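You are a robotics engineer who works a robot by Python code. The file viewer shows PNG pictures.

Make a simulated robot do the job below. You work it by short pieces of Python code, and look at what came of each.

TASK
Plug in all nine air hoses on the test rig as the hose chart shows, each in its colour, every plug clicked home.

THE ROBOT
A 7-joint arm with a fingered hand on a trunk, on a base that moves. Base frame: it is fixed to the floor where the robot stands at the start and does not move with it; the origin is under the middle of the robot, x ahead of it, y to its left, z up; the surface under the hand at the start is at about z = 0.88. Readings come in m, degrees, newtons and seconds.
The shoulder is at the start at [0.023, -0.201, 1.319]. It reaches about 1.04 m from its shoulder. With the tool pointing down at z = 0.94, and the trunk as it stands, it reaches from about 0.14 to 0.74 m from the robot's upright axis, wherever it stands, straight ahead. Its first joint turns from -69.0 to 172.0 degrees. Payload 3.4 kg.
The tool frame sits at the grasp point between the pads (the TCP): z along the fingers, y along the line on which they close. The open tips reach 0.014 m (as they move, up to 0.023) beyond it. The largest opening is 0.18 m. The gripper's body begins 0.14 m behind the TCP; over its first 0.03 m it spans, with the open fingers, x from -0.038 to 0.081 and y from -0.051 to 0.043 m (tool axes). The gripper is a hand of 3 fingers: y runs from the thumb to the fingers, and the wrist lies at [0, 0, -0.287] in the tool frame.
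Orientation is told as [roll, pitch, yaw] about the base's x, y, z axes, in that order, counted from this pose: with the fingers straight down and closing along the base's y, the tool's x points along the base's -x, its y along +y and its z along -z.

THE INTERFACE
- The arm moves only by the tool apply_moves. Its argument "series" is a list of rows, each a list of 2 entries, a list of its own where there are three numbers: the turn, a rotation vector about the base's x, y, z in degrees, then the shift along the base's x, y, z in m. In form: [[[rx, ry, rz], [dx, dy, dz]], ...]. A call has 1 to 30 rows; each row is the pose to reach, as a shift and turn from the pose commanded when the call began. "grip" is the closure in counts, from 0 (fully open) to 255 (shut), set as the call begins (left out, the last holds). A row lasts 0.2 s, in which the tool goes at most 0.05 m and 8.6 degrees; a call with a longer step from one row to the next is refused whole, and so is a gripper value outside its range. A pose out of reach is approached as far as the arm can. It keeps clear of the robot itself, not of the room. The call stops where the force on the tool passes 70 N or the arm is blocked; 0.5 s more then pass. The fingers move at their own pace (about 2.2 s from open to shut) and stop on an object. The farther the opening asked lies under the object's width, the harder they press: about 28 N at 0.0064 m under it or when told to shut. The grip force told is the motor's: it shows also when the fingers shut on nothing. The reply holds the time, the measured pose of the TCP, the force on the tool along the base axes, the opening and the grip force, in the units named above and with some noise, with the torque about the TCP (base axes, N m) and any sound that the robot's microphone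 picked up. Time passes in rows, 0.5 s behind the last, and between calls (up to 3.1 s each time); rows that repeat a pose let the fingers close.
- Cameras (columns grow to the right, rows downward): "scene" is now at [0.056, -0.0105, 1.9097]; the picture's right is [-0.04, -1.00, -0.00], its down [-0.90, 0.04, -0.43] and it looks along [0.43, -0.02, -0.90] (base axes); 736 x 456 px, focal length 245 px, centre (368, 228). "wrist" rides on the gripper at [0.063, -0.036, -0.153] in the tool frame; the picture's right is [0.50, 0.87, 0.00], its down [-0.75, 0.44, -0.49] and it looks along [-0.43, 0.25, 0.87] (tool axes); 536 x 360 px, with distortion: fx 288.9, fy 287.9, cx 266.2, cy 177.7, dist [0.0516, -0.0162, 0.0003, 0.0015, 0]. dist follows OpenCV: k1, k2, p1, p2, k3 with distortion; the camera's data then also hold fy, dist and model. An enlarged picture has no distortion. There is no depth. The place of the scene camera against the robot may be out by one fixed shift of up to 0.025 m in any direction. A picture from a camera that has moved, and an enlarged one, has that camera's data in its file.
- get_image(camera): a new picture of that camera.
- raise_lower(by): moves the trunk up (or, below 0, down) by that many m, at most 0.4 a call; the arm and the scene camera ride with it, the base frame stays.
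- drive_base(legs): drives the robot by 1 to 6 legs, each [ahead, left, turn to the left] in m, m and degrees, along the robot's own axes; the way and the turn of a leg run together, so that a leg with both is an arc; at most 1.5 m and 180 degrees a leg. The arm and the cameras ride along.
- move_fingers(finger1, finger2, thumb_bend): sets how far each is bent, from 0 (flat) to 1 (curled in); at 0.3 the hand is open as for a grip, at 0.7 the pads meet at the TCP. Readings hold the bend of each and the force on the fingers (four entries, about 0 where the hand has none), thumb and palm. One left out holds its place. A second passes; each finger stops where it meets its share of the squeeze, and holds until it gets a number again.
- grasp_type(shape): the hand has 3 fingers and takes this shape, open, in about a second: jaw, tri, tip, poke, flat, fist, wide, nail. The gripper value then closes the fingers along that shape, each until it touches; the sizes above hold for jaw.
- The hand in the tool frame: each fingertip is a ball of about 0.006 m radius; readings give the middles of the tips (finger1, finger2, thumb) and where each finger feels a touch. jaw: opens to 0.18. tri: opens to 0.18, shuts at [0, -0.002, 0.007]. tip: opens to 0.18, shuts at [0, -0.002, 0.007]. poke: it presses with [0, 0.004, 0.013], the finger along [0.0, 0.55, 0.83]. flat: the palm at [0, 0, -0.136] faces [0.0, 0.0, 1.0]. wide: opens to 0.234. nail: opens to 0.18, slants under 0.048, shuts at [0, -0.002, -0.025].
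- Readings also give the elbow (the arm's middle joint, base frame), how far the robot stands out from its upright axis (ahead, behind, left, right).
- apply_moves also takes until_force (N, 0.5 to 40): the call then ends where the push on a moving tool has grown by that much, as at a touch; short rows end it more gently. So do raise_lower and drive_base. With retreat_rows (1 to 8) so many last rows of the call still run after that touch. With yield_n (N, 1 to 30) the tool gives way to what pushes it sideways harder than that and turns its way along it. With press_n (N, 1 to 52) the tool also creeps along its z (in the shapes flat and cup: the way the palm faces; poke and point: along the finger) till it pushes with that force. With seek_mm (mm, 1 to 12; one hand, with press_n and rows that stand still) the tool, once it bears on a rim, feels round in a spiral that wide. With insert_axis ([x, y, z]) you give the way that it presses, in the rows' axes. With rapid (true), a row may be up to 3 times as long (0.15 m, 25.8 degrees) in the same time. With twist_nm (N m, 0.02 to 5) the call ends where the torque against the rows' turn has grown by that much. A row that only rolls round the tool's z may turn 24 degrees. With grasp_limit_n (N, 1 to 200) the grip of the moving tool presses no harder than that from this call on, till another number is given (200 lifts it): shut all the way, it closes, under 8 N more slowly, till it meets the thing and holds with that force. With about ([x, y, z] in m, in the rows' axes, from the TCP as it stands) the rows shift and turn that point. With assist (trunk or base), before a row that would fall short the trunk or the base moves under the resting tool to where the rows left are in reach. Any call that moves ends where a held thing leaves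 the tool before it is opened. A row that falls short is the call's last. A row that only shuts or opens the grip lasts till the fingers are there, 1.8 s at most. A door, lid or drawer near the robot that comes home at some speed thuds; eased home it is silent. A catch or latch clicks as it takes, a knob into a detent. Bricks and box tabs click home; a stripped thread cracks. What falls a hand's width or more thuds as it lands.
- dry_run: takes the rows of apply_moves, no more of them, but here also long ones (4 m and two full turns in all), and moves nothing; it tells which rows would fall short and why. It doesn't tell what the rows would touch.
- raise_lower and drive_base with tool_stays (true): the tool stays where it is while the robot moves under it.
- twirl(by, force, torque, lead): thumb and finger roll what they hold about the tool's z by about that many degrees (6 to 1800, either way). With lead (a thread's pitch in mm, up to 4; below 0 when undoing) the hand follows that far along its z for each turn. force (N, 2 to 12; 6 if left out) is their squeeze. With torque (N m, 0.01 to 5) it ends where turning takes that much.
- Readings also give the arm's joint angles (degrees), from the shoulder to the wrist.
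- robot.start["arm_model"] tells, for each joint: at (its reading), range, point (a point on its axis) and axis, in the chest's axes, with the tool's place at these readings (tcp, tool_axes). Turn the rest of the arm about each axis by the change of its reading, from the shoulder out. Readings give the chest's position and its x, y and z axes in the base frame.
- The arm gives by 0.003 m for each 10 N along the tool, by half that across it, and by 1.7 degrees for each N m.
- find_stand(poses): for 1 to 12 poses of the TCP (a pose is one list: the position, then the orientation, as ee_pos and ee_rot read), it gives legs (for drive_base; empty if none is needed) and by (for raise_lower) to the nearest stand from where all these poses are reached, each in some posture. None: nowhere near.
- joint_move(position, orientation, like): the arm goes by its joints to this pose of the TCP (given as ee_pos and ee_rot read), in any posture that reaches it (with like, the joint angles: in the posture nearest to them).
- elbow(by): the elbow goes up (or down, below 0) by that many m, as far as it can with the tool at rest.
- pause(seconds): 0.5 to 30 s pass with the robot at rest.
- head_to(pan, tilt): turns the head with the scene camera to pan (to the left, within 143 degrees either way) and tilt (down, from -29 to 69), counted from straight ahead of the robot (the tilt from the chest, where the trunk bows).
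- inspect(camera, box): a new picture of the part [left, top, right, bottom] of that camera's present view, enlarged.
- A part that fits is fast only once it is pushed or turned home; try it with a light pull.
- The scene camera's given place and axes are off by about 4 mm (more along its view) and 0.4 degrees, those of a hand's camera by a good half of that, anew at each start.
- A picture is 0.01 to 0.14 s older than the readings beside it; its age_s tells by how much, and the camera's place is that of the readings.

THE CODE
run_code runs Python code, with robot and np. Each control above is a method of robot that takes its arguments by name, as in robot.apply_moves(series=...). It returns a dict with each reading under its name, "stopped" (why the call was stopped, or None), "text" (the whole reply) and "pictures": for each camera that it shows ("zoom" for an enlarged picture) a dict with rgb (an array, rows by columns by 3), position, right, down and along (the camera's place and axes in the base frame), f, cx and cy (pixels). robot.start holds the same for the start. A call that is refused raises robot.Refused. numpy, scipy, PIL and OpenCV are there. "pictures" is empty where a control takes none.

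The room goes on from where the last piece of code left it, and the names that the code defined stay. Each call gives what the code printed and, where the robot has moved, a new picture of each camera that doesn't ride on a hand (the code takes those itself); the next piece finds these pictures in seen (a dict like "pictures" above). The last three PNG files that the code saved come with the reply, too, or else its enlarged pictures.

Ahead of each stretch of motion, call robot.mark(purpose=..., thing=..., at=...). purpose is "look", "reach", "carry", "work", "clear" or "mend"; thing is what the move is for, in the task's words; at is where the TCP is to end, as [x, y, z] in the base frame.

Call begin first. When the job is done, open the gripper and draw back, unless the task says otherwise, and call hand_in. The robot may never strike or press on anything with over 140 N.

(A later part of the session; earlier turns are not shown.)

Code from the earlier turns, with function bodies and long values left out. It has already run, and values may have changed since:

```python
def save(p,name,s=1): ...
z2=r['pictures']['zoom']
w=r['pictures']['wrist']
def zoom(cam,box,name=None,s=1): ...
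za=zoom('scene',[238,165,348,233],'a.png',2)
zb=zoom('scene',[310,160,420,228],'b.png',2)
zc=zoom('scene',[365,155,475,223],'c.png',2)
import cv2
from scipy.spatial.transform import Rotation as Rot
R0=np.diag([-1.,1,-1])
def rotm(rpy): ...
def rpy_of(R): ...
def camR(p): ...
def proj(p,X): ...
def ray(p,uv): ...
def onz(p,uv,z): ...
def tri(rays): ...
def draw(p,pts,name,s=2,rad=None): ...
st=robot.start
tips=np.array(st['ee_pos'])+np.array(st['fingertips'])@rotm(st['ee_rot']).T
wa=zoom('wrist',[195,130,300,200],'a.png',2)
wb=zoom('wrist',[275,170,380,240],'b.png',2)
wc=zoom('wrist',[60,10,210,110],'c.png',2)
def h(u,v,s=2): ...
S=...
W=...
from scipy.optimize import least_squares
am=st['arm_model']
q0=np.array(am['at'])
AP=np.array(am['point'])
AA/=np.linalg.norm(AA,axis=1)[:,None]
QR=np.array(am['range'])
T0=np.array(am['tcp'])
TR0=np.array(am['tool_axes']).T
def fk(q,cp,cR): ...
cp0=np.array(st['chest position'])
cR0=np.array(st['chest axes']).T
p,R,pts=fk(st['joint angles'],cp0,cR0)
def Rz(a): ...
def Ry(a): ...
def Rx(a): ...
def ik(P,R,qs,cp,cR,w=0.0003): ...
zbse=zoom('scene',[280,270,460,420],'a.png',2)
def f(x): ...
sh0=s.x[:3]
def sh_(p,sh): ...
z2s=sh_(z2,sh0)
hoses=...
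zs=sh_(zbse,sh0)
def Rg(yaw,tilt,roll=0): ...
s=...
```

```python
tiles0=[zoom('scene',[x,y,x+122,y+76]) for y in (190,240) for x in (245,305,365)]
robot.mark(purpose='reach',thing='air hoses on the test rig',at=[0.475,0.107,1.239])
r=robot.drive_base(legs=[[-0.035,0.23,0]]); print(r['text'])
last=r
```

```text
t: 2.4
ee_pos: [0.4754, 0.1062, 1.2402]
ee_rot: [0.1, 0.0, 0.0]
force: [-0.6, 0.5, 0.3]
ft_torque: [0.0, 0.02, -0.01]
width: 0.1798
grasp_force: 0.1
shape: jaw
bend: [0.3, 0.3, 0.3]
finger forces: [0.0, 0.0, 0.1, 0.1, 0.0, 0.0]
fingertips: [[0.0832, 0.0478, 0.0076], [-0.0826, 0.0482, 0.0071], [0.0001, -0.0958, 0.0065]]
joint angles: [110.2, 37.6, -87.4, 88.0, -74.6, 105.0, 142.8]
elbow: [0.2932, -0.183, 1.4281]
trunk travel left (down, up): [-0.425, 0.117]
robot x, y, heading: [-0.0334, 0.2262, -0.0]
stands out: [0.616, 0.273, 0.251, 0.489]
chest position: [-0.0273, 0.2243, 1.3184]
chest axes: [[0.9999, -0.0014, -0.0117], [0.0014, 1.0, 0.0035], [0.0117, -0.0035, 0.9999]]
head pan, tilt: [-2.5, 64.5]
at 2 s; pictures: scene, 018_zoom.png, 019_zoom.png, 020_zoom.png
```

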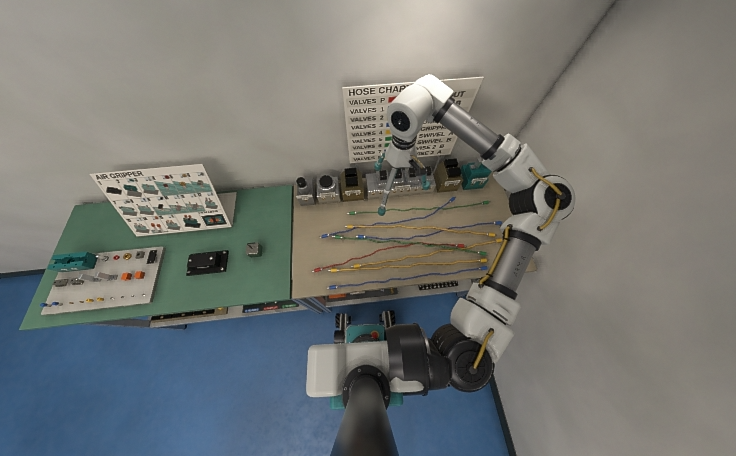

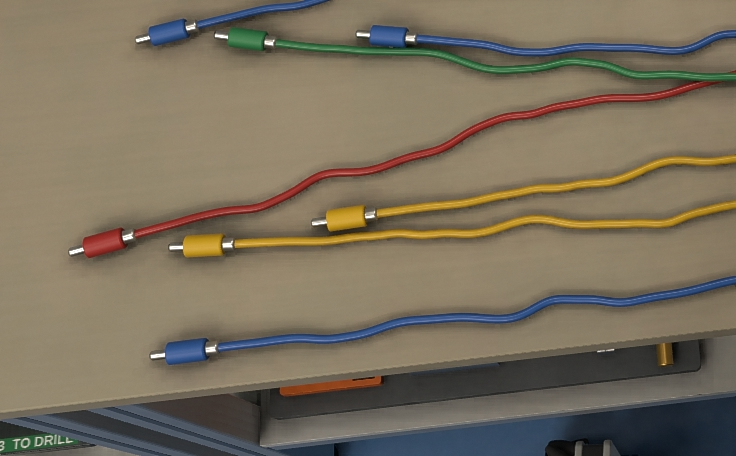

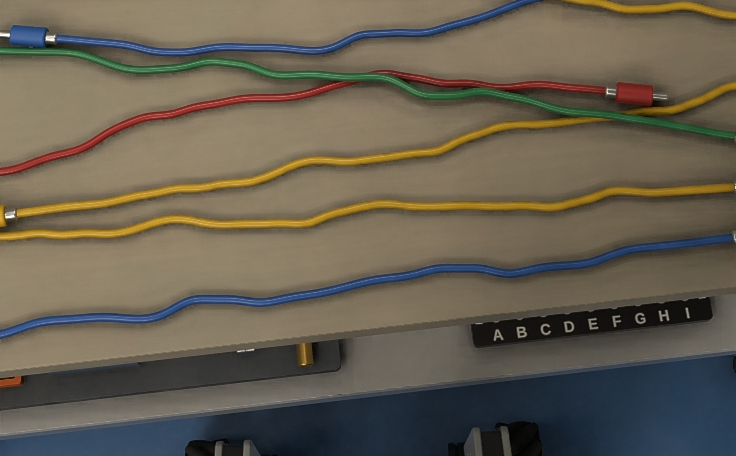

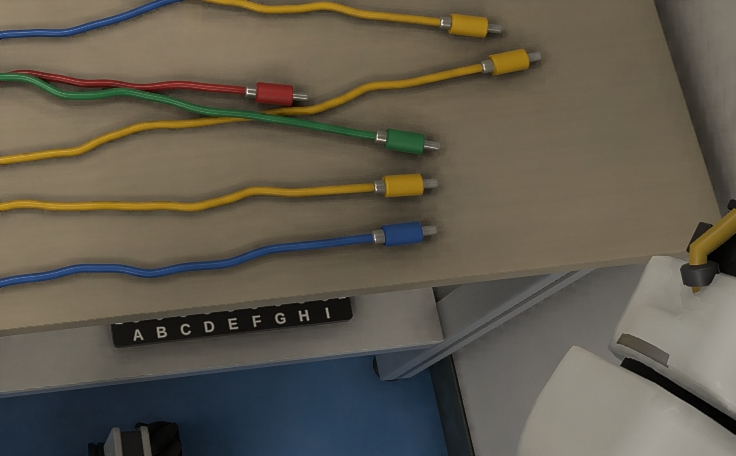

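```python
zch=zoom('scene',[335,72,495,170],'a.png',1.5)
r=robot.get_image(camera='wrist'); w1=r['pictures']['wrist']; save(w1,'b.png',2)
z1a=zoom('scene',[290,155,412,231]); z1b=zoom('scene',[385,150,507,226],'c.png',2)
print({k:v for k,v in z1a.items() if k!='rgb'})
```

```text
{'position': array([0.0216, 0.2193, 1.9097]), 'right': array([-0.045 , -0.999 , -0.0033]), 'down': array([-0.9031,  0.0421, -0.4274]), 'along': array([ 0.4271, -0.0162, -0.9041]), 'f': 1467.8, 'cx': 470.0, 'cy': 438.0, 'age_s': 0.088}
at 2 s; pictures: a.png, b.png, c.png
```

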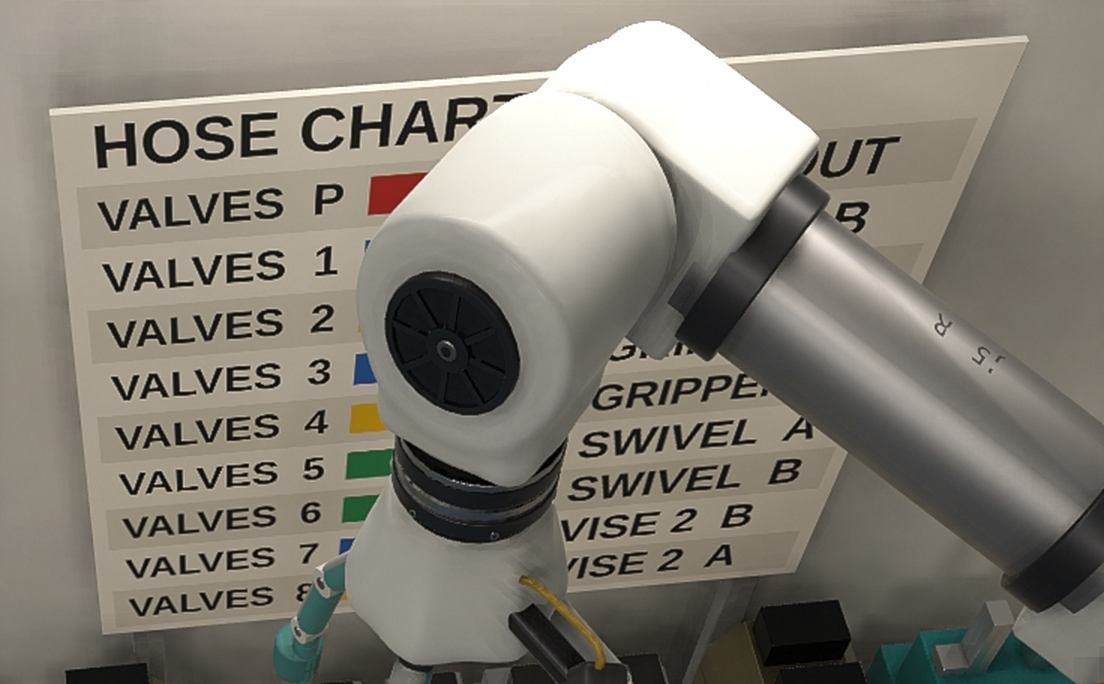

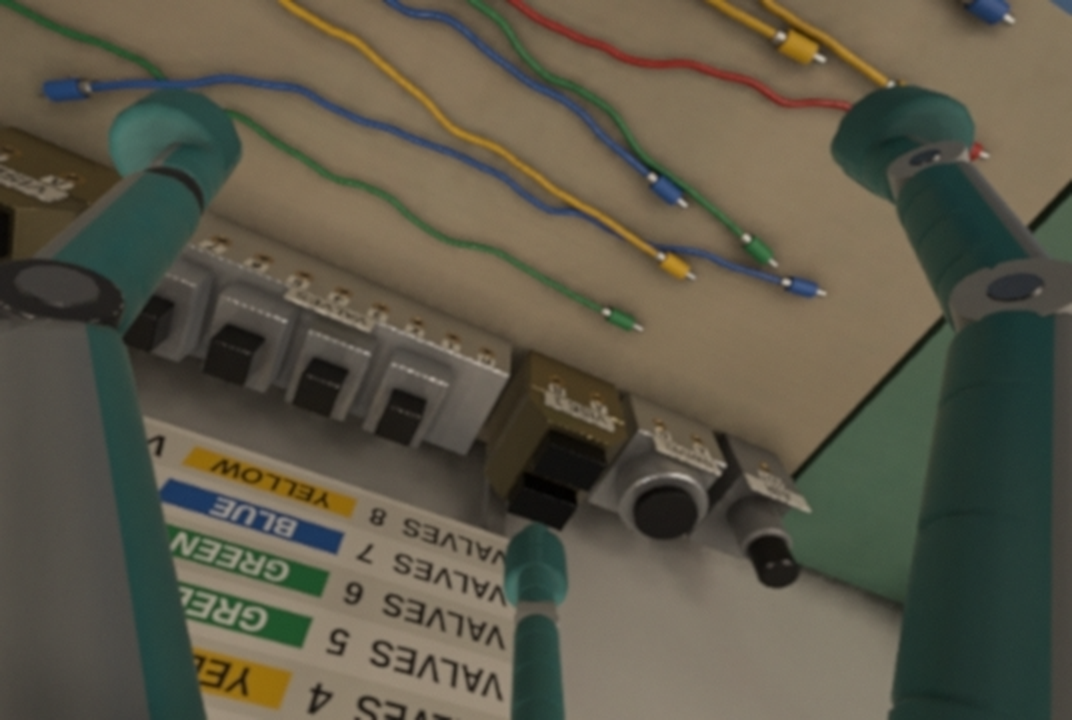

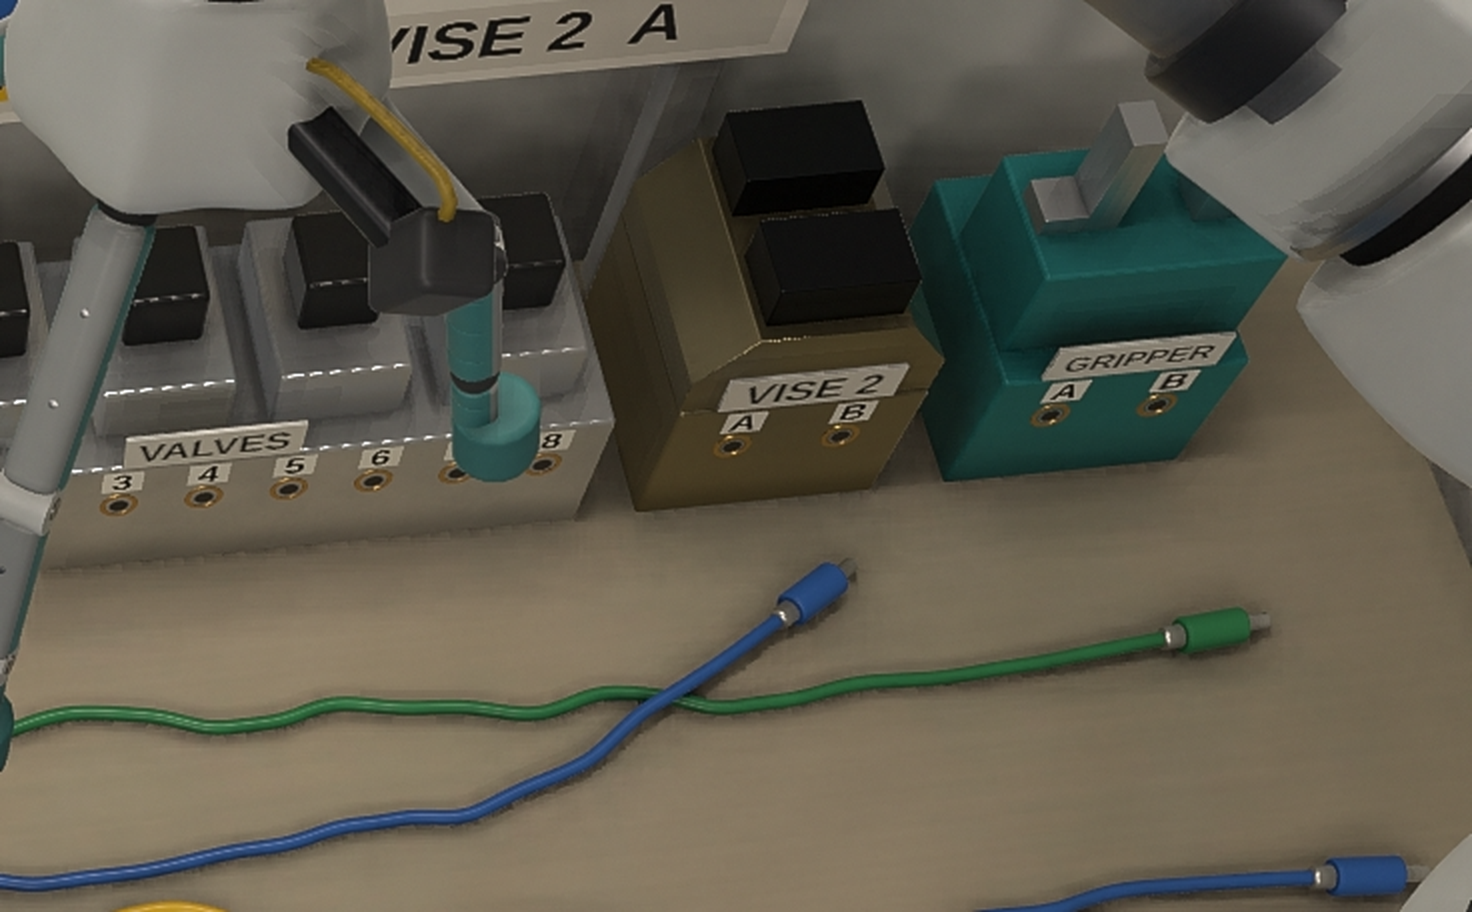

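```python
names=['AIR','SA','SB','V1A','V1B','P','1','2','3','4','5','6','7','8','V2A','V2B','GA','GB']
pp={'AIR':(za,235,592),'SA':(za,480,568),'SB':(za,610,556),'V1A':(za,817,536),'V1B':(za,946,524),'V2A':(zc,452,541),'V2B':(zc,576,529),'GA':(zc,816,506),'GB':(zc,938,494)}
for k in 'P12345678': pp[k]=S[k]
PORT={k:onz(sh_(v[0],sh0),h(*v[1:]),0.925) for k,v in pp.items()}
for k in names: print(k,PORT[k].round(4))
def find_port(p,X,win=0.012,dbg=None):
    uv=proj(p,X)[0]; dep=(X-p['position'])@p['along']; sc=p['f']/dep
    R=int(win*sc); u,v=int(uv[0]),int(uv[1]); H,Wd=p['rgb'].shape[:2]
    if u<R*0.5 or v<R*0.5 or u>Wd-R*0.5 or v>H-R*0.5: return None
    u0,v0=max(u-R,0),max(v-R,0); c=p['rgb'][v0:v+R+1,u0:u+R+1].astype(np.float32)
    k=max(1,int(round(8/ (sc*0.003))) ) if sc*0.003<8 else 1
    c=cv2.resize(c,None,fx=k,fy=k,interpolation=cv2.INTER_CUBIC); sck=sc*k
    # template of dark disc and lighter rings, seen on the face
    n=np.array([np.cos(np.radians(3.75)),np.sin(np.radians(3.75)),0]); e1=np.array([-n[1],n[0],0]); e2=np.array([0,0,1.])
    J=np.c_[proj(p,X+e1*1e-3)[0]-uv,proj(p,X+e2*1e-3)[0]-uv]*k
    T=int(0.008*sck*1.1); yy,xx=np.mgrid[-T:T+1,-T:T+1]; q=np.linalg.solve(J,np.array([xx.ravel(),yy.ravel()])); rr=np.hypot(*q).reshape(xx.shape)
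    a=(rr<3.2).astype(np.float32); b=((rr>3.6)&(rr<6.8)).astype(np.float32); b2=((rr>4.9)&(rr<6.8)).astype(np.float32); a2=(rr<4.4).astype(np.float32)
    g=c[...,0]; o=c[...,0]-c[...,2]
    sco=cv2.filter2D(g,-1,b/b.sum()-a/a.sum())+0.7*cv2.filter2D(o,-1,b2/b2.sum()-a2/a2.sum())
    sco=cv2.GaussianBlur(sco,(0,0),1.0)
    i,j=np.unravel_index(np.argmax(sco[2:-2,2:-2]),sco[2:-2,2:-2].shape); i+=2;j+=2
    di=0.5*(sco[i-1,j]-sco[i+1,j])/(sco[i-1,j]-2*sco[i,j]+sco[i+1,j]); dj=0.5*(sco[i,j-1]-sco[i,j+1])/(sco[i,j-1]-2*sco[i,j]+sco[i,j+1])
    return np.array([u0+(j+dj+0.5)/k-0.5,v0+(i+di+0.5)/k-0.5]),float(sco[i,j])
def zoom_at(cam,base,X,mag=6,name=None,s=2):
    uv=proj(base,X)[0]; H,Wd=base['rgb'].shape[:2]; w_,h_=Wd/mag,H/mag
    x=np.clip(uv[0]-w_/2,0,Wd-w_); y=np.clip(uv[1]-h_/2,0,H-h_)
    return zoom(cam,[round(x),round(y),round(x+w_),round(y+h_)],name,s)
w1z=[zoom_at('wrist',w1,PORT[k],4.5) for k in ('4','1','V1B','SB','AIR')]
OBS=[]  # (name, cam, viewid, picture, uv)
def add_obs(cam,vid,pics,keys,thr=45,sh=np.zeros(3)):
    for k in keys:
        for p in pics:
            o=find_port(sh_(p,sh),PORT[k])
            if o is not None and o[1]>thr:
                pr=proj(sh_(p,sh),PORT[k])[0]; dep=(PORT[k]-p['position'])@p['along']
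                OBS.append((k,cam,vid,{a:b for a,b in p.items() if a!='rgb'},o[0])); print(cam,vid,k,round(o[1]),((o[0]-pr)*dep/p['f']*1000).round(1)); break
add_obs('scene',0,[za,zb,zc],[n for n in names if n!='8'],sh=sh0)
add_obs('wrist',0,[wa,wb,wc],list('P12345678')+['GA'])
add_obs('scene',1,[z1a,z1b],names,sh=sh0)
add_obs('wrist',1,w1z,names[:12])
save(z1a,'a.png',2); save(w1z[2],'b.png',2); save(w1z[4],'c.png',2)
```

```text
AIR [0.6347 0.4766 0.925 ]
SA [0.6403 0.3939 0.925 ]
SB [0.6431 0.3498 0.925 ]
V1A [0.6478 0.2793 0.925 ]
V1B [0.6506 0.2351 0.925 ]
P [0.6557 0.1635 0.925 ]
1 [0.6578 0.1293 0.925 ]
2 [0.6603 0.0954 0.925 ]
3 [0.6624 0.0613 0.925 ]
4 [0.6649 0.0276 0.925 ]
5 [ 0.667  -0.0063  0.925 ]
6 [ 0.6695 -0.0402  0.925 ]
7 [ 0.6717 -0.0739  0.925 ]
8 [ 0.6738 -0.1076  0.925 ]
V2A [ 0.6789 -0.1849  0.925 ]
V2B [ 0.6818 -0.2289  0.925 ]
GA [ 0.6875 -0.3145  0.925 ]
GB [ 0.6905 -0.3582  0.925 ]
scene 0 AIR 80 [-0.4 -0.1]
scene 0 SA 89 [-0.1  0.1]
scene 0 SB 89 [-0.3 -0.1]
scene 0 V1A 87 [ 0.1 -0.2]
scene 0 V1B 84 [-0.1 -0.2]
scene 0 P 93 [0.2 0.1]
scene 0 1 92 [-0.1 -0.1]
scene 0 2 90 [-0.   0.1]
scene 0 3 94 [-0.1 -0.1]
scene 0 4 92 [0.  0.1]
scene 0 5 87 [0.1 0. ]
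scene 0 6 90 [0.  0.2]
scene 0 7 84 [0.4 0.2]
scene 0 V2A 74 [-0.1 -0. ]
scene 0 V2B 70 [-0.1 -0. ]
scene 0 GA 55 [-0.2 -0.1]
scene 0 GB 56 [-0.  -0.1]
wrist 0 P 69 [ 0.1 -0.6]
wrist 0 1 71 [ 0.4 -0.3]
wrist 0 2 68 [ 0.3 -0.6]
wrist 0 3 76 [ 0.4 -0.5]
wrist 0 4 75 [ 0.3 -0.9]
wrist 0 5 74 [ 0.2 -0.9]
wrist 0 6 73 [ 0.4 -1. ]
wrist 0 7 73 [ 0.2 -1.1]
wrist 0 8 73 [ 0.  -1.2]
scene 1 AIR 83 [-0.5 -0.9]
scene 1 SA 90 [-0.3 -0.7]
scene 1 SB 91 [-0.5 -0.9]
scene 1 V1A 82 [-0.2 -0.9]
scene 1 V1B 85 [-0.5 -1. ]
scene 1 P 86 [-0.2 -0.6]
scene 1 1 83 [-0.5 -0.7]
scene 1 3 85 [-0.6 -0.8]
scene 1 4 86 [-0.5 -0.5]
scene 1 5 85 [-0.5 -0.6]
scene 1 6 83 [-0.7 -0.5]
scene 1 7 48 [-0.8 -0.3]
scene 1 8 62 [ 0.  -0.5]
scene 1 V2A 72 [-1.  -0.7]
scene 1 V2B 68 [-1.  -0.8]
scene 1 GA 58 [-1.2 -0.9]
scene 1 GB 56 [-0.9 -1. ]
wrist 1 AIR 60 [0.5 0.8]
wrist 1 SA 70 [0.5 0.3]
wrist 1 SB 71 [1.  0.5]
wrist 1 V1A 70 [0.7 0.1]
wrist 1 V1B 69 [1.1 0.2]
wrist 1 P 76 [ 1.2 -0.4]
wrist 1 1 77 [ 1.2 -0.2]
wrist 1 2 70 [ 1.3 -0.5]
wrist 1 3 78 [ 1.3 -0.4]
wrist 1 4 78 [ 1.2 -0.8]
wrist 1 5 76 [ 1.1 -0.8]
wrist 1 6 76 [ 1.2 -1.2]
at 2 s; pictures: a.png, b.png, c.png
```

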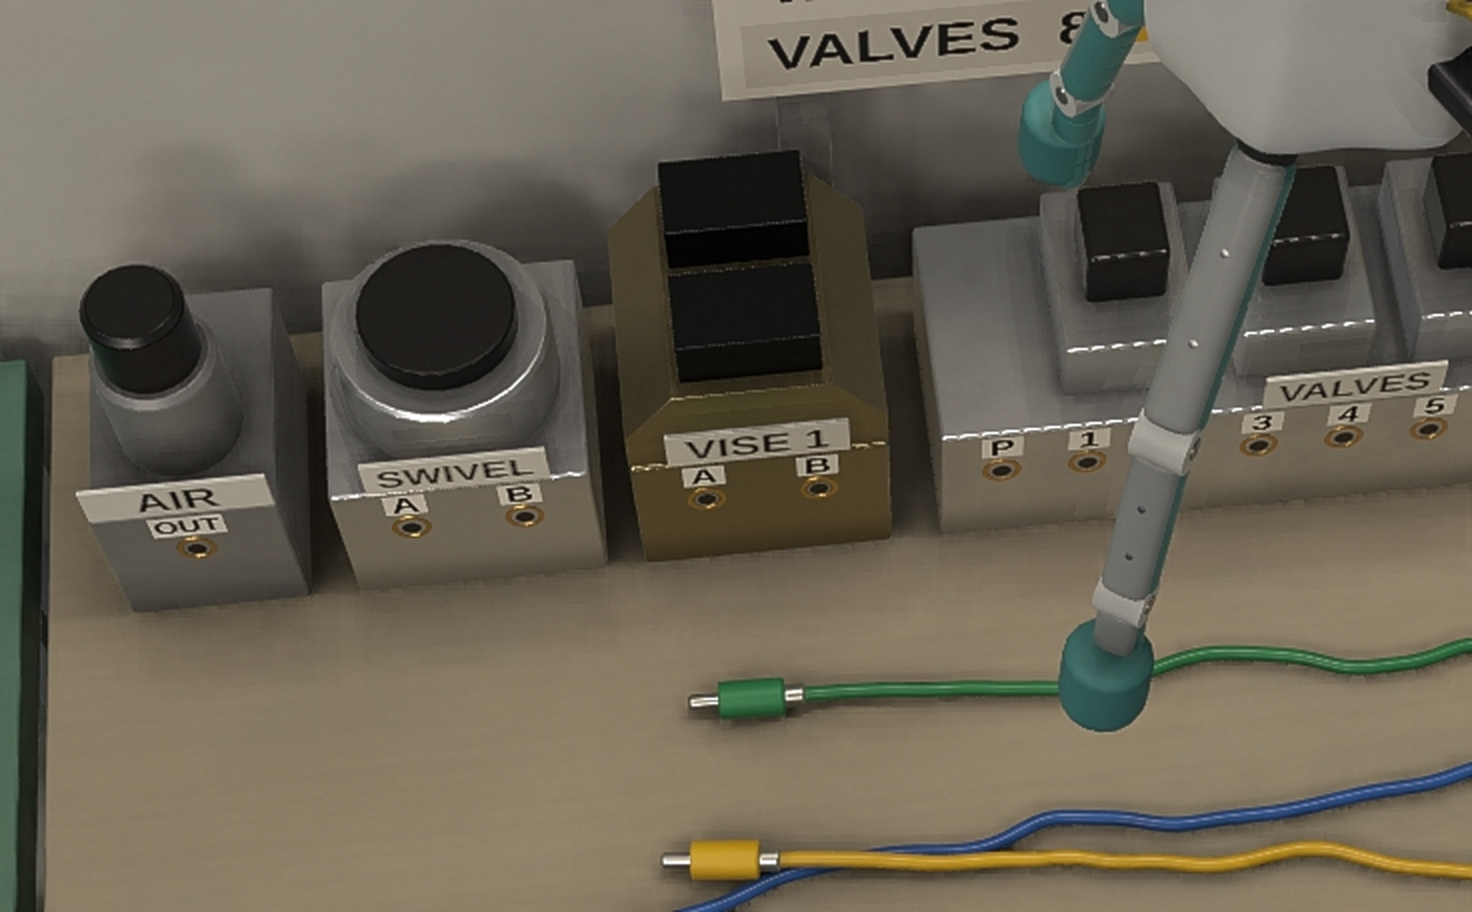

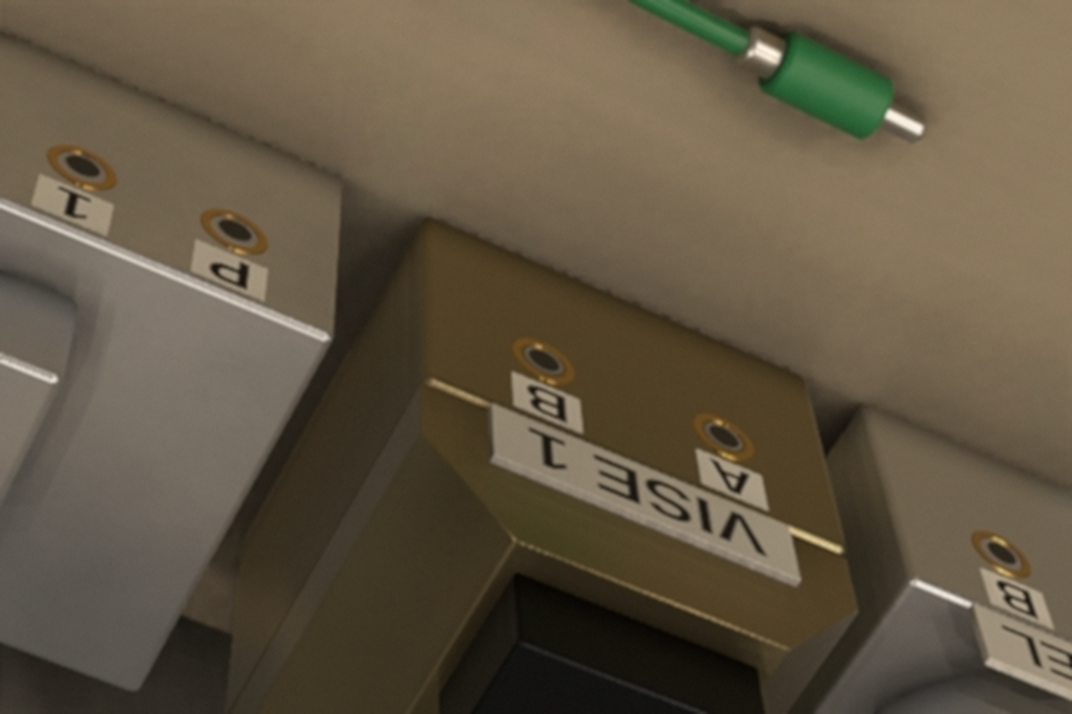

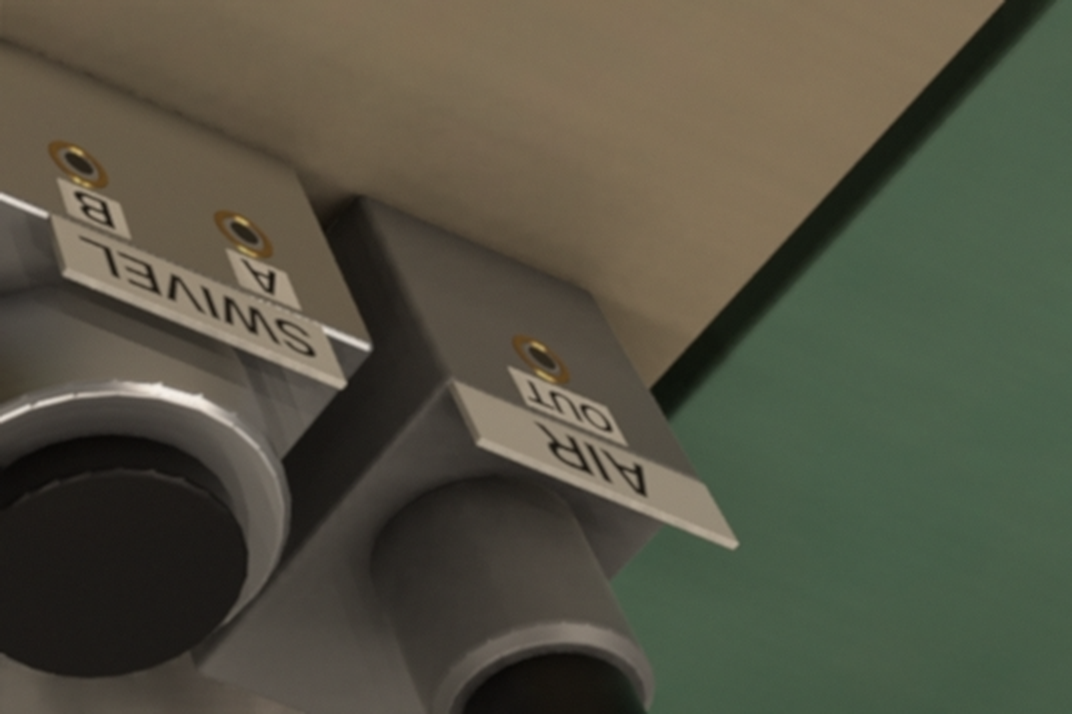

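```python
CAL={'wrist':np.zeros(6),'scene':np.r_[sh0,0,0,0]}
def corr(p,cam,c=None,extra=None):
    c=CAL[cam] if c is None else c
    M=camR(p); q=dict(p)
    q['position']=np.array(p['position'])+(M.T@c[:3] if cam=='wrist' else c[:3])
    M2=Rot.from_rotvec(np.radians(c[3:6])).as_matrix()@M
    if extra is not None:
        q['position']=q['position']+extra[:3]; M2=Rot.from_rotvec(np.radians(extra[3:6])).as_matrix()@M2
    q['right'],q['down'],q['along']=M2; return q
RIG={}
def BA(verbose=True):
    views=sorted({(o[1],o[2]) for o in OBS},key=str); nv=len(views)
    def unpack(x):
        x0,yaw,z=x[:3]; n=np.array([np.cos(np.radians(yaw)),np.sin(np.radians(yaw)),0]); e=np.array([-n[1],n[0],0])
        P={k:n*(x0+x[21+i])+e*x[3+i]+[0,0,z] for i,k in enumerate(names)}
        return P,{'wrist':x[39:45],'scene':x[45:51]},x[51:].reshape(nv,6)
    def f(x):
        P,C,E=unpack(x); res=[]; cache={}
        for k,cam,vid,p,uv in OBS:
            q=corr(p,cam,C[cam],E[views.index((cam,vid))]); res+=list((proj(q,P[k])[0]-uv)/(0.4 if cam=='scene' else 0.7))
        res+=list(x[21:39]/0.0001)+list(C['wrist'][:3]/0.0025)+list(C['wrist'][3:]/0.25)+list(C['scene'][:3]/0.015)+list(C['scene'][3:]/0.4)
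        res+=list((E[:,:3]/0.0003).ravel())+list((E[:,3:]/0.04).ravel())
        return np.array(res)
    n=np.array([np.cos(np.radians(3.9)),np.sin(np.radians(3.9)),0]); e=np.array([-n[1],n[0],0])
    x=np.r_[PORT['4']@n,3.9,PORT['4'][2],[PORT[k]@e for k in names],np.zeros(18),CAL['wrist'],CAL['scene'],np.zeros(6*nv)]
    s=least_squares(f,x,x_scale='jac',loss='soft_l1',max_nfev=15); P,C,E=unpack(s.x)
    cov=np.linalg.inv(s.jac.T@s.jac); PORT.update(P); CAL.update(C); RIG['yaw']=s.x[1]
    if verbose:
        print('x0,yaw,z',s.x[:3].round(4),'sd',np.sqrt(np.diag(cov)[:4]).round(4),'rms',np.sqrt(np.mean(s.fun[:2*len(OBS)]**2)).round(2))
        print('wrist',C['wrist'].round(4),'scene',C['scene'].round(4)); print('s',s.x[3:21].round(4),np.diff(s.x[3:21]).round(4))
    return E
import time; t=time.time(); E=BA(); print(time.time()-t); print(E.round(4))
for k in ('AIR','4','V2B'): print(k,PORT[k].round(4))
for nm,a,b,c in [('btip',(zc,602,675),(z1b,853,566),(wc,764,645)),('gtip',(zc,1066,740),(z1b,1270,620),(wc,114,137))]:
    print(nm,tri([ray(corr(a[0],'scene'),h(*a[1:])),ray(corr(b[0],'scene'),h(*b[1:])),ray(corr(c[0],'wrist'),h(*c[1:]))]))
for nm,a,b,c in [('gLtip',(za,800,766),(z1a,690,703),(w1z[2],922,131)),('gLrear',(za,931,757),(z1a,804,693),(w1z[2],744,44)),('gLsf',(za,832,764),(z1a,720,700),(w1z[2],882,113)),('gLsr',(za,908,759),(z1a,785,696),(w1z[2],776,62)),('V1corner',(za,1049,575),(z1a,890,538),(w1z[2],429,219))]:
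    X,e=tri([ray(corr(a[0],'scene'),h(*a[1:])),ray(corr(b[0],'scene'),h(*b[1:])),ray(corr(c[0],'wrist'),h(*c[1:]))]); print(nm,X.round(4),np.round(e,4))
q=corr(w1z[2],'wrist'); print('dia',np.linalg.norm(onz(q,h(843,54),0.888)-onz(q,h(812,117),0.888)))
```

```text
x0,yaw,z [0.6651 3.7034 0.9236] sd [0.0033 0.1403 0.003  0.0034] rms 0.27
wrist [-0.      0.0001 -0.0001  0.0152 -0.0352  0.0508] scene [-0.0016 -0.0008 -0.0081  0.066  -0.2088 -0.1253]
s [ 0.4374  0.354   0.3099  0.2386  0.1945  0.1222  0.088   0.0538  0.0197
 -0.0145 -0.0486 -0.0827 -0.1167 -0.1509 -0.2282 -0.2726 -0.3587 -0.403 ] [-0.0834 -0.0441 -0.0713 -0.0442 -0.0723 -0.0341 -0.0342 -0.0341 -0.0342
 -0.0341 -0.0341 -0.034  -0.0342 -0.0773 -0.0443 -0.0862 -0.0443]
4.8098273277282715
[[ 0.     -0.      0.     -0.0095 -0.0134 -0.001 ]
 [-0.      0.     -0.      0.0102  0.0113 -0.0002]
 [-0.      0.      0.      0.0023 -0.0038 -0.0153]
 [ 0.     -0.     -0.     -0.0019  0.0029  0.0168]]
AIR [0.6355 0.4794 0.9236]
4 [0.6646 0.0285 0.9236]
V2B [ 0.6813 -0.229   0.9236]
btip (array([ 0.64588103, -0.24038432,  0.88223946]), [np.float64(0.0006008680488740816), np.float64(0.0004903477929190177), np.float64(0.0006781648175291372)])
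gtip (array([ 0.61165497, -0.40260223,  0.88244931]), [np.float64(0.0010934832530605939), np.float64(0.0010926773069160876), np.float64(0.0009018049824725216)])
gLtip [0.5772 0.291  0.8883] [0.0002 0.0002 0.0002]
gLrear [0.5794 0.2461 0.8874] [0.0006 0.0004 0.0002]
gLsf [0.5764 0.2793 0.8913] [0.0006 0.0004 0.0007]
gLsr [0.5789 0.2539 0.8877] [0.0006 0.0005 0.0007]
V1corner [0.6519 0.2093 0.8838] [0.0001 0.0002 0.0003]
dia 0.01613986355036021
at 2 s; pictures: none, as the robot has not moved
```

```python
from scipy.interpolate import CubicSpline, PchipInterpolator
def tri2(a,b): return tri([ray(corr(a[0],'scene'),h(*a[1:])),ray(corr(b[0],'scene'),h(*b[1:]))])[0].round(3)
print('V2 top front',tri2((zc,449,429),(z1b,761,341)),'jaw top front',tri2((zc,457,375),(z1b,781,292)),'edge',tri2((zc,381,506),(z1b,682,413)),'label',tri2((zc,428,469),(z1b,735,380)),'grip fing',tri2((zc,842,161),(z1b,1118,103)))
def params(R):
    x=R[:,0]; y=R[:,1]
    # R = Rz(yaw) Rx(roll) Ry(-tilt) Rz(180) R0
    M=R@(Rz(180)@R0).T; a=Rot.from_matrix(M).as_euler('ZXY',degrees=True); return np.array([a[0],-a[2],a[1]])
def pose(r=None):
    r=last if r is None else r
    return np.array(r['ee_pos']),rotm(r['ee_rot'])
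def plan(wps,vmax=0.04,wmax=7.0,ease=2,start=None):
    """wps: list of (pos,(yaw,tilt,roll)); smooth path from the present pose"""
    p0,Rc=pose() if start is None else start; a0=params(Rc)
    if a0[0]>150: a0[0]-=360
    K=np.array([np.r_[p0,a0]]+[np.r_[p,a] for p,a in wps])
    d=np.maximum(np.linalg.norm(np.diff(K[:,:3],axis=0),axis=1)/vmax,np.linalg.norm(np.diff(K[:,3:],axis=0),axis=1)/wmax)
    u=np.r_[0,np.cumsum(np.maximum(d,1e-3)**0.7)]
    sp=PchipInterpolator(u,K); U=np.linspace(0,u[-1],600); Q=sp(U)
    c=np.r_[0,np.cumsum(np.maximum(np.linalg.norm(np.diff(Q[:,:3],axis=0),axis=1)/vmax,np.linalg.norm(np.diff(Q[:,3:],axis=0),axis=1)/wmax)+1e-9)]
    n=int(np.ceil(c[-1]+ease)); n=max(n,1)
    v=np.minimum(1,np.minimum(np.arange(1,n+1),np.arange(n,0,-1))/(ease+1)); v=v/v.sum()*c[-1]
    while v.max()>1.02:
        n+=1; v=np.minimum(1,np.minimum(np.arange(1,n+1),np.arange(n,0,-1))/(ease+1)); v=v/v.sum()*c[-1]
    Qs=sp(np.interp(np.cumsum(v),c,U))
    rows=[[Rot.from_matrix(Rg(*q[3:])@Rc.T).as_rotvec(degrees=True).round(3).tolist(),(q[:3]-p0).round(5).tolist()] for q in Qs]
    return rows,Qs
def brief(r):
    p,R=pose(r); print('t',r['t'],'pos',p.round(4),'ytr',params(R).round(1),'F',r['force'],'T',r['ft_torque'],'stop',r['stopped'],'q',np.round(r['joint angles']).astype(int).tolist(),'elb',np.round(r['elbow'],2).tolist())
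KNOWN=('t','ee_pos','ee_rot','force','ft_torque','width','grasp_force','shape','bend','finger forces','fingertips','joint angles','elbow','trunk travel left (down, up)','robot x, y, heading','stands out','chest position','chest axes','head pan, tilt')
def extra(r):
    for l in r['text'].split('\n'):
        if l.split(':')[0] not in KNOWN: print('  >>',l)
def fing(r): print('  bend',r['bend'],'ff',r['finger forces'],'tips',(np.array(r['fingertips'])*1000).round(1).tolist(),'w',r['width'],'gf',r['grasp_force'])
def go(wps,vmax=0.04,wmax=7.0,ease=2,hold=0,**kw):
    global last
    rows,Qs=plan(wps,vmax,wmax,ease); rows=rows+[rows[-1]]*hold
    assert len(rows)<=30,len(rows)
    last=robot.apply_moves(series=rows,**kw); brief(last); extra(last); return last
q=corr(z1b,'scene'); tipB=onz(q,h(853,566),0.887); rearB=onz(q,h(779,620),0.887); dB=tipB-rearB; print(tipB,rearB,np.linalg.norm(dB),np.degrees(np.arctan2(dB[1],dB[0])))
wps=[(np.array([0.585,-0.215,1.0]),(-55,28,0))]
rows,Qs=plan(wps); print(len(rows)); print(robot.dry_run(series=rows)['text'])
```

```text
V2 top front [ 0.677 -0.175  0.995] jaw top front [ 0.679 -0.175  1.022] edge [ 0.675 -0.156  0.953] label [ 0.673 -0.17   0.977] grip fing [ 0.738 -0.304  1.049]
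[ 0.64287904 -0.23874346  0.887     ] [ 0.61902215 -0.20387723  0.887     ] 0.04224695468118777 -55.61848766586823
21
every row is in reach
fingertips at the last pose, as now bent (base frame): [[0.588, -0.304, 1.033], [0.504, -0.184, 0.955], [0.664, -0.162, 0.995]]
at 2 s; pictures: scene
```

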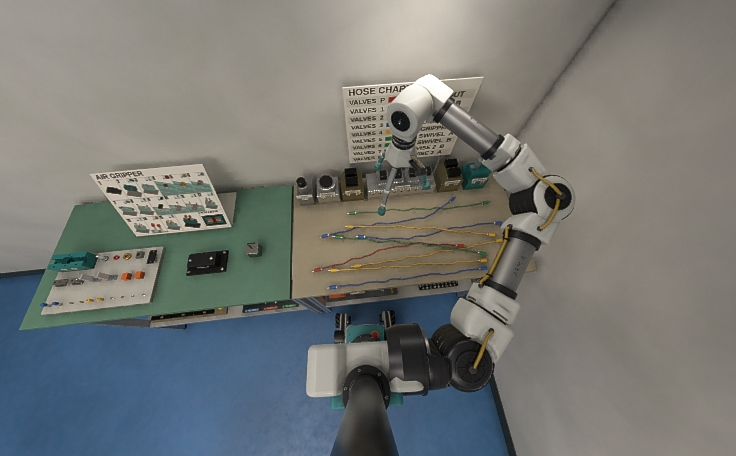

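```python
robot.mark(purpose='reach',thing='blue hose, right plug',at=[0.628,-0.22,0.895])
r=go([(np.array([0.595,-0.2,0.98]),(-55,28,0))],grip=215); fing(r)
w2=r['pictures'].get('wrist') or robot.get_image(camera='wrist')['pictures']['wrist']; sc=r['pictures']['scene']; print(r['pictures'].keys())
p,R=pose(); tips=p+np.array(r['fingertips'])@R.T
draw(w2,tips,'a.png',2,0.006)
zz=zoom_at('scene',sc,p+[0,0.02,0.03],5); draw(corr(zz,'scene'),tips,'b.png',2,0.006)
```

```text
t 7.7 pos [ 0.5929 -0.2013  0.9801] ytr [-55.2  28.2   0. ] F [0.1, 0.4, -0.1] T [0.0, 0.0, -0.02] stop None q [98, 56, -108, 87, -114, 78, 1] elb [0.23, -0.28, 1.34]
  >> joints allow a turn about the tool's z of: [180.0, -170.0]
  bend [0.64, 0.64, 0.64] ff [0.0, 0.1, 0.0, 0.0, 0.0, 0.0] tips [[16.7, 10.1, 7.5], [-18.7, 9.4, 8.2], [-0.8, -20.8, 7.1]] w 0.0275 gf 0.1
Traceback (most recent call last):
  File "code13", line 4, in <module>
    w2=r['pictures'].get('wrist') or robot.get_image(camera='wrist')['pictures']['wrist']; sc=r['pictures']['scene']; print(r['pictures'].keys())
                                                                                              ~~~~~~~~~~~~~^^^^^^^^^
KeyError: 'scene'
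at 8 s; pictures: scene
```

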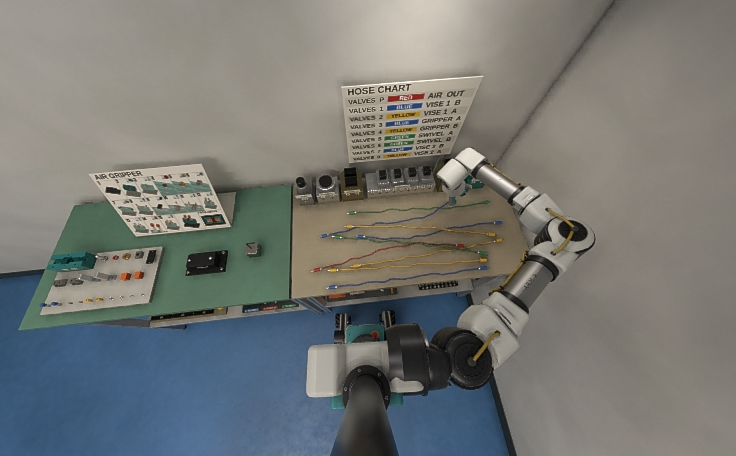

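```python
def pic(cam): return robot.get_image(camera=cam)['pictures'][cam]
w2=pic('wrist'); sc=pic('scene')
p,R=pose(); tips=p+np.array(last['fingertips'])@R.T
draw(w2,tips,'a.png',2,0.006)
zz=zoom_at('scene',sc,p+[0,0.02,0.03],5); draw(corr(zz,'scene'),tips,'b.png',2,0.006)
zch=zoom('scene',[335,72,495,170],'c.png',1)
```

```text
at 8 s; pictures: a.png, b.png, c.png
```

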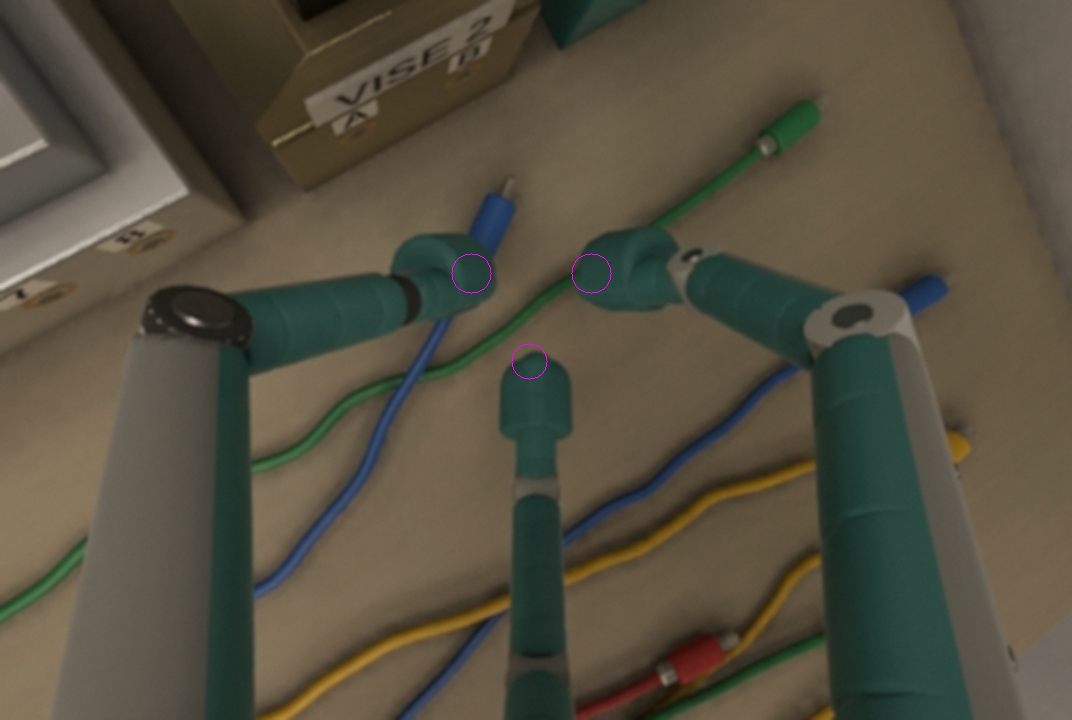

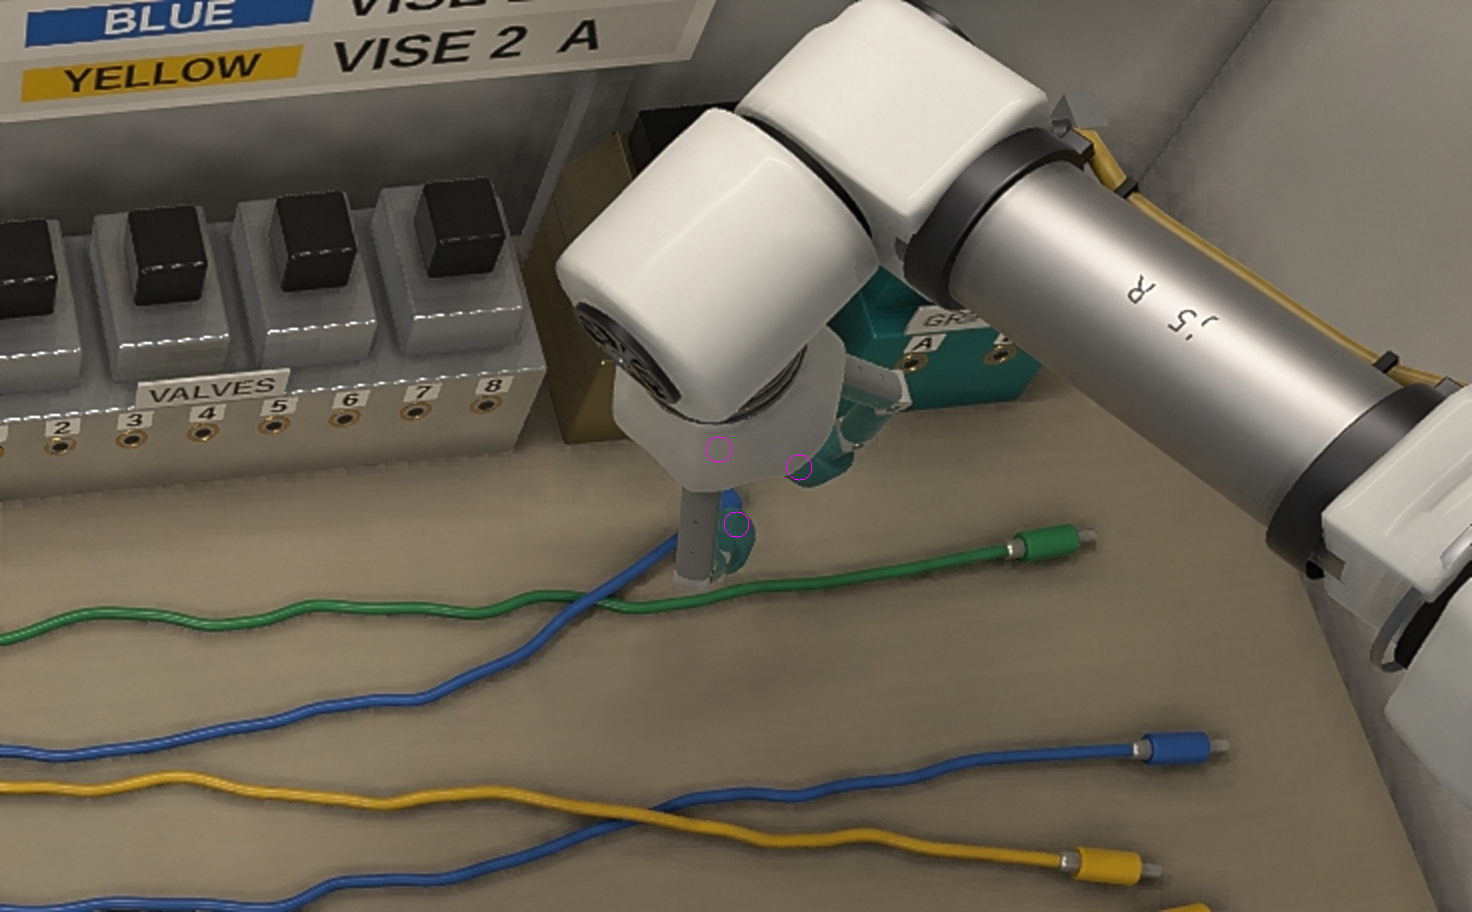

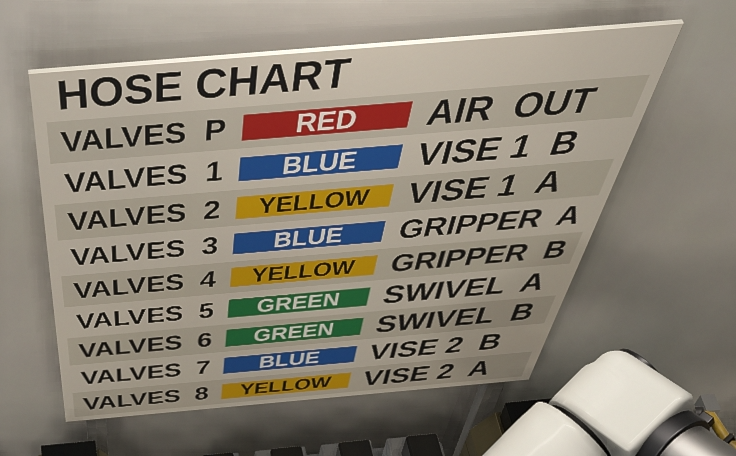

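```python
def toolray(p,uv,r=None):
    P,R=pose(r); o,d=ray(p,uv); return R.T@(o-P),R.T@d
def onplane(o,d,az,off):
    n=np.array([-np.sin(np.radians(az)),np.cos(np.radians(az)),0]); e=np.array([n[1],-n[0],0])
    sgn=np.sign(o@n); t=(sgn*off-o@n)/(d@n); X=o+t*d; return np.round([X@e,X[2]],4)
for nm,uv,az,off in [('f1 dip',(694,256),30,0.007),('f1 pip',(852,317),30,0.008),('th pip',(200,308),-90,0.008),('f1 cap',(630,270),30,0),('th cap',(442,270),-90,0)]:
    print(nm,onplane(*toolray(w2,h(*uv)),az,off))
for nm,uv,az,off in [('open f1 dip',(925,158),30,0.007),('f1 pip',(1014,287),30,0.008),('th pip',(55,285),-90,0.008),('cap',(903,138),30,0)]:
    print(nm,onplane(*toolray(w,h(*uv),st),az,off))
zf=zoom('wrist',[180,80,380,260]); draw(zf,tips,'a.png',2,0.006)
zp=zoom('wrist',[200,70,290,130],'b.png',2)
zv=zoom('wrist',[160,10,260,77],'c.png',2)
```

```text
f1 dip [ 0.0447 -0.0311]
f1 pip [ 0.0572 -0.0772]
th pip [ 0.0596 -0.0771]
f1 cap [ 0.0303 -0.0048]
th cap [ 0.0289 -0.0033]
open f1 dip [ 0.0906 -0.035 ]
f1 pip [ 0.0751 -0.0822]
th pip [ 0.0756 -0.0815]
cap [ 0.1006 -0.0056]
at 8 s; pictures: a.png, b.png, c.png
```

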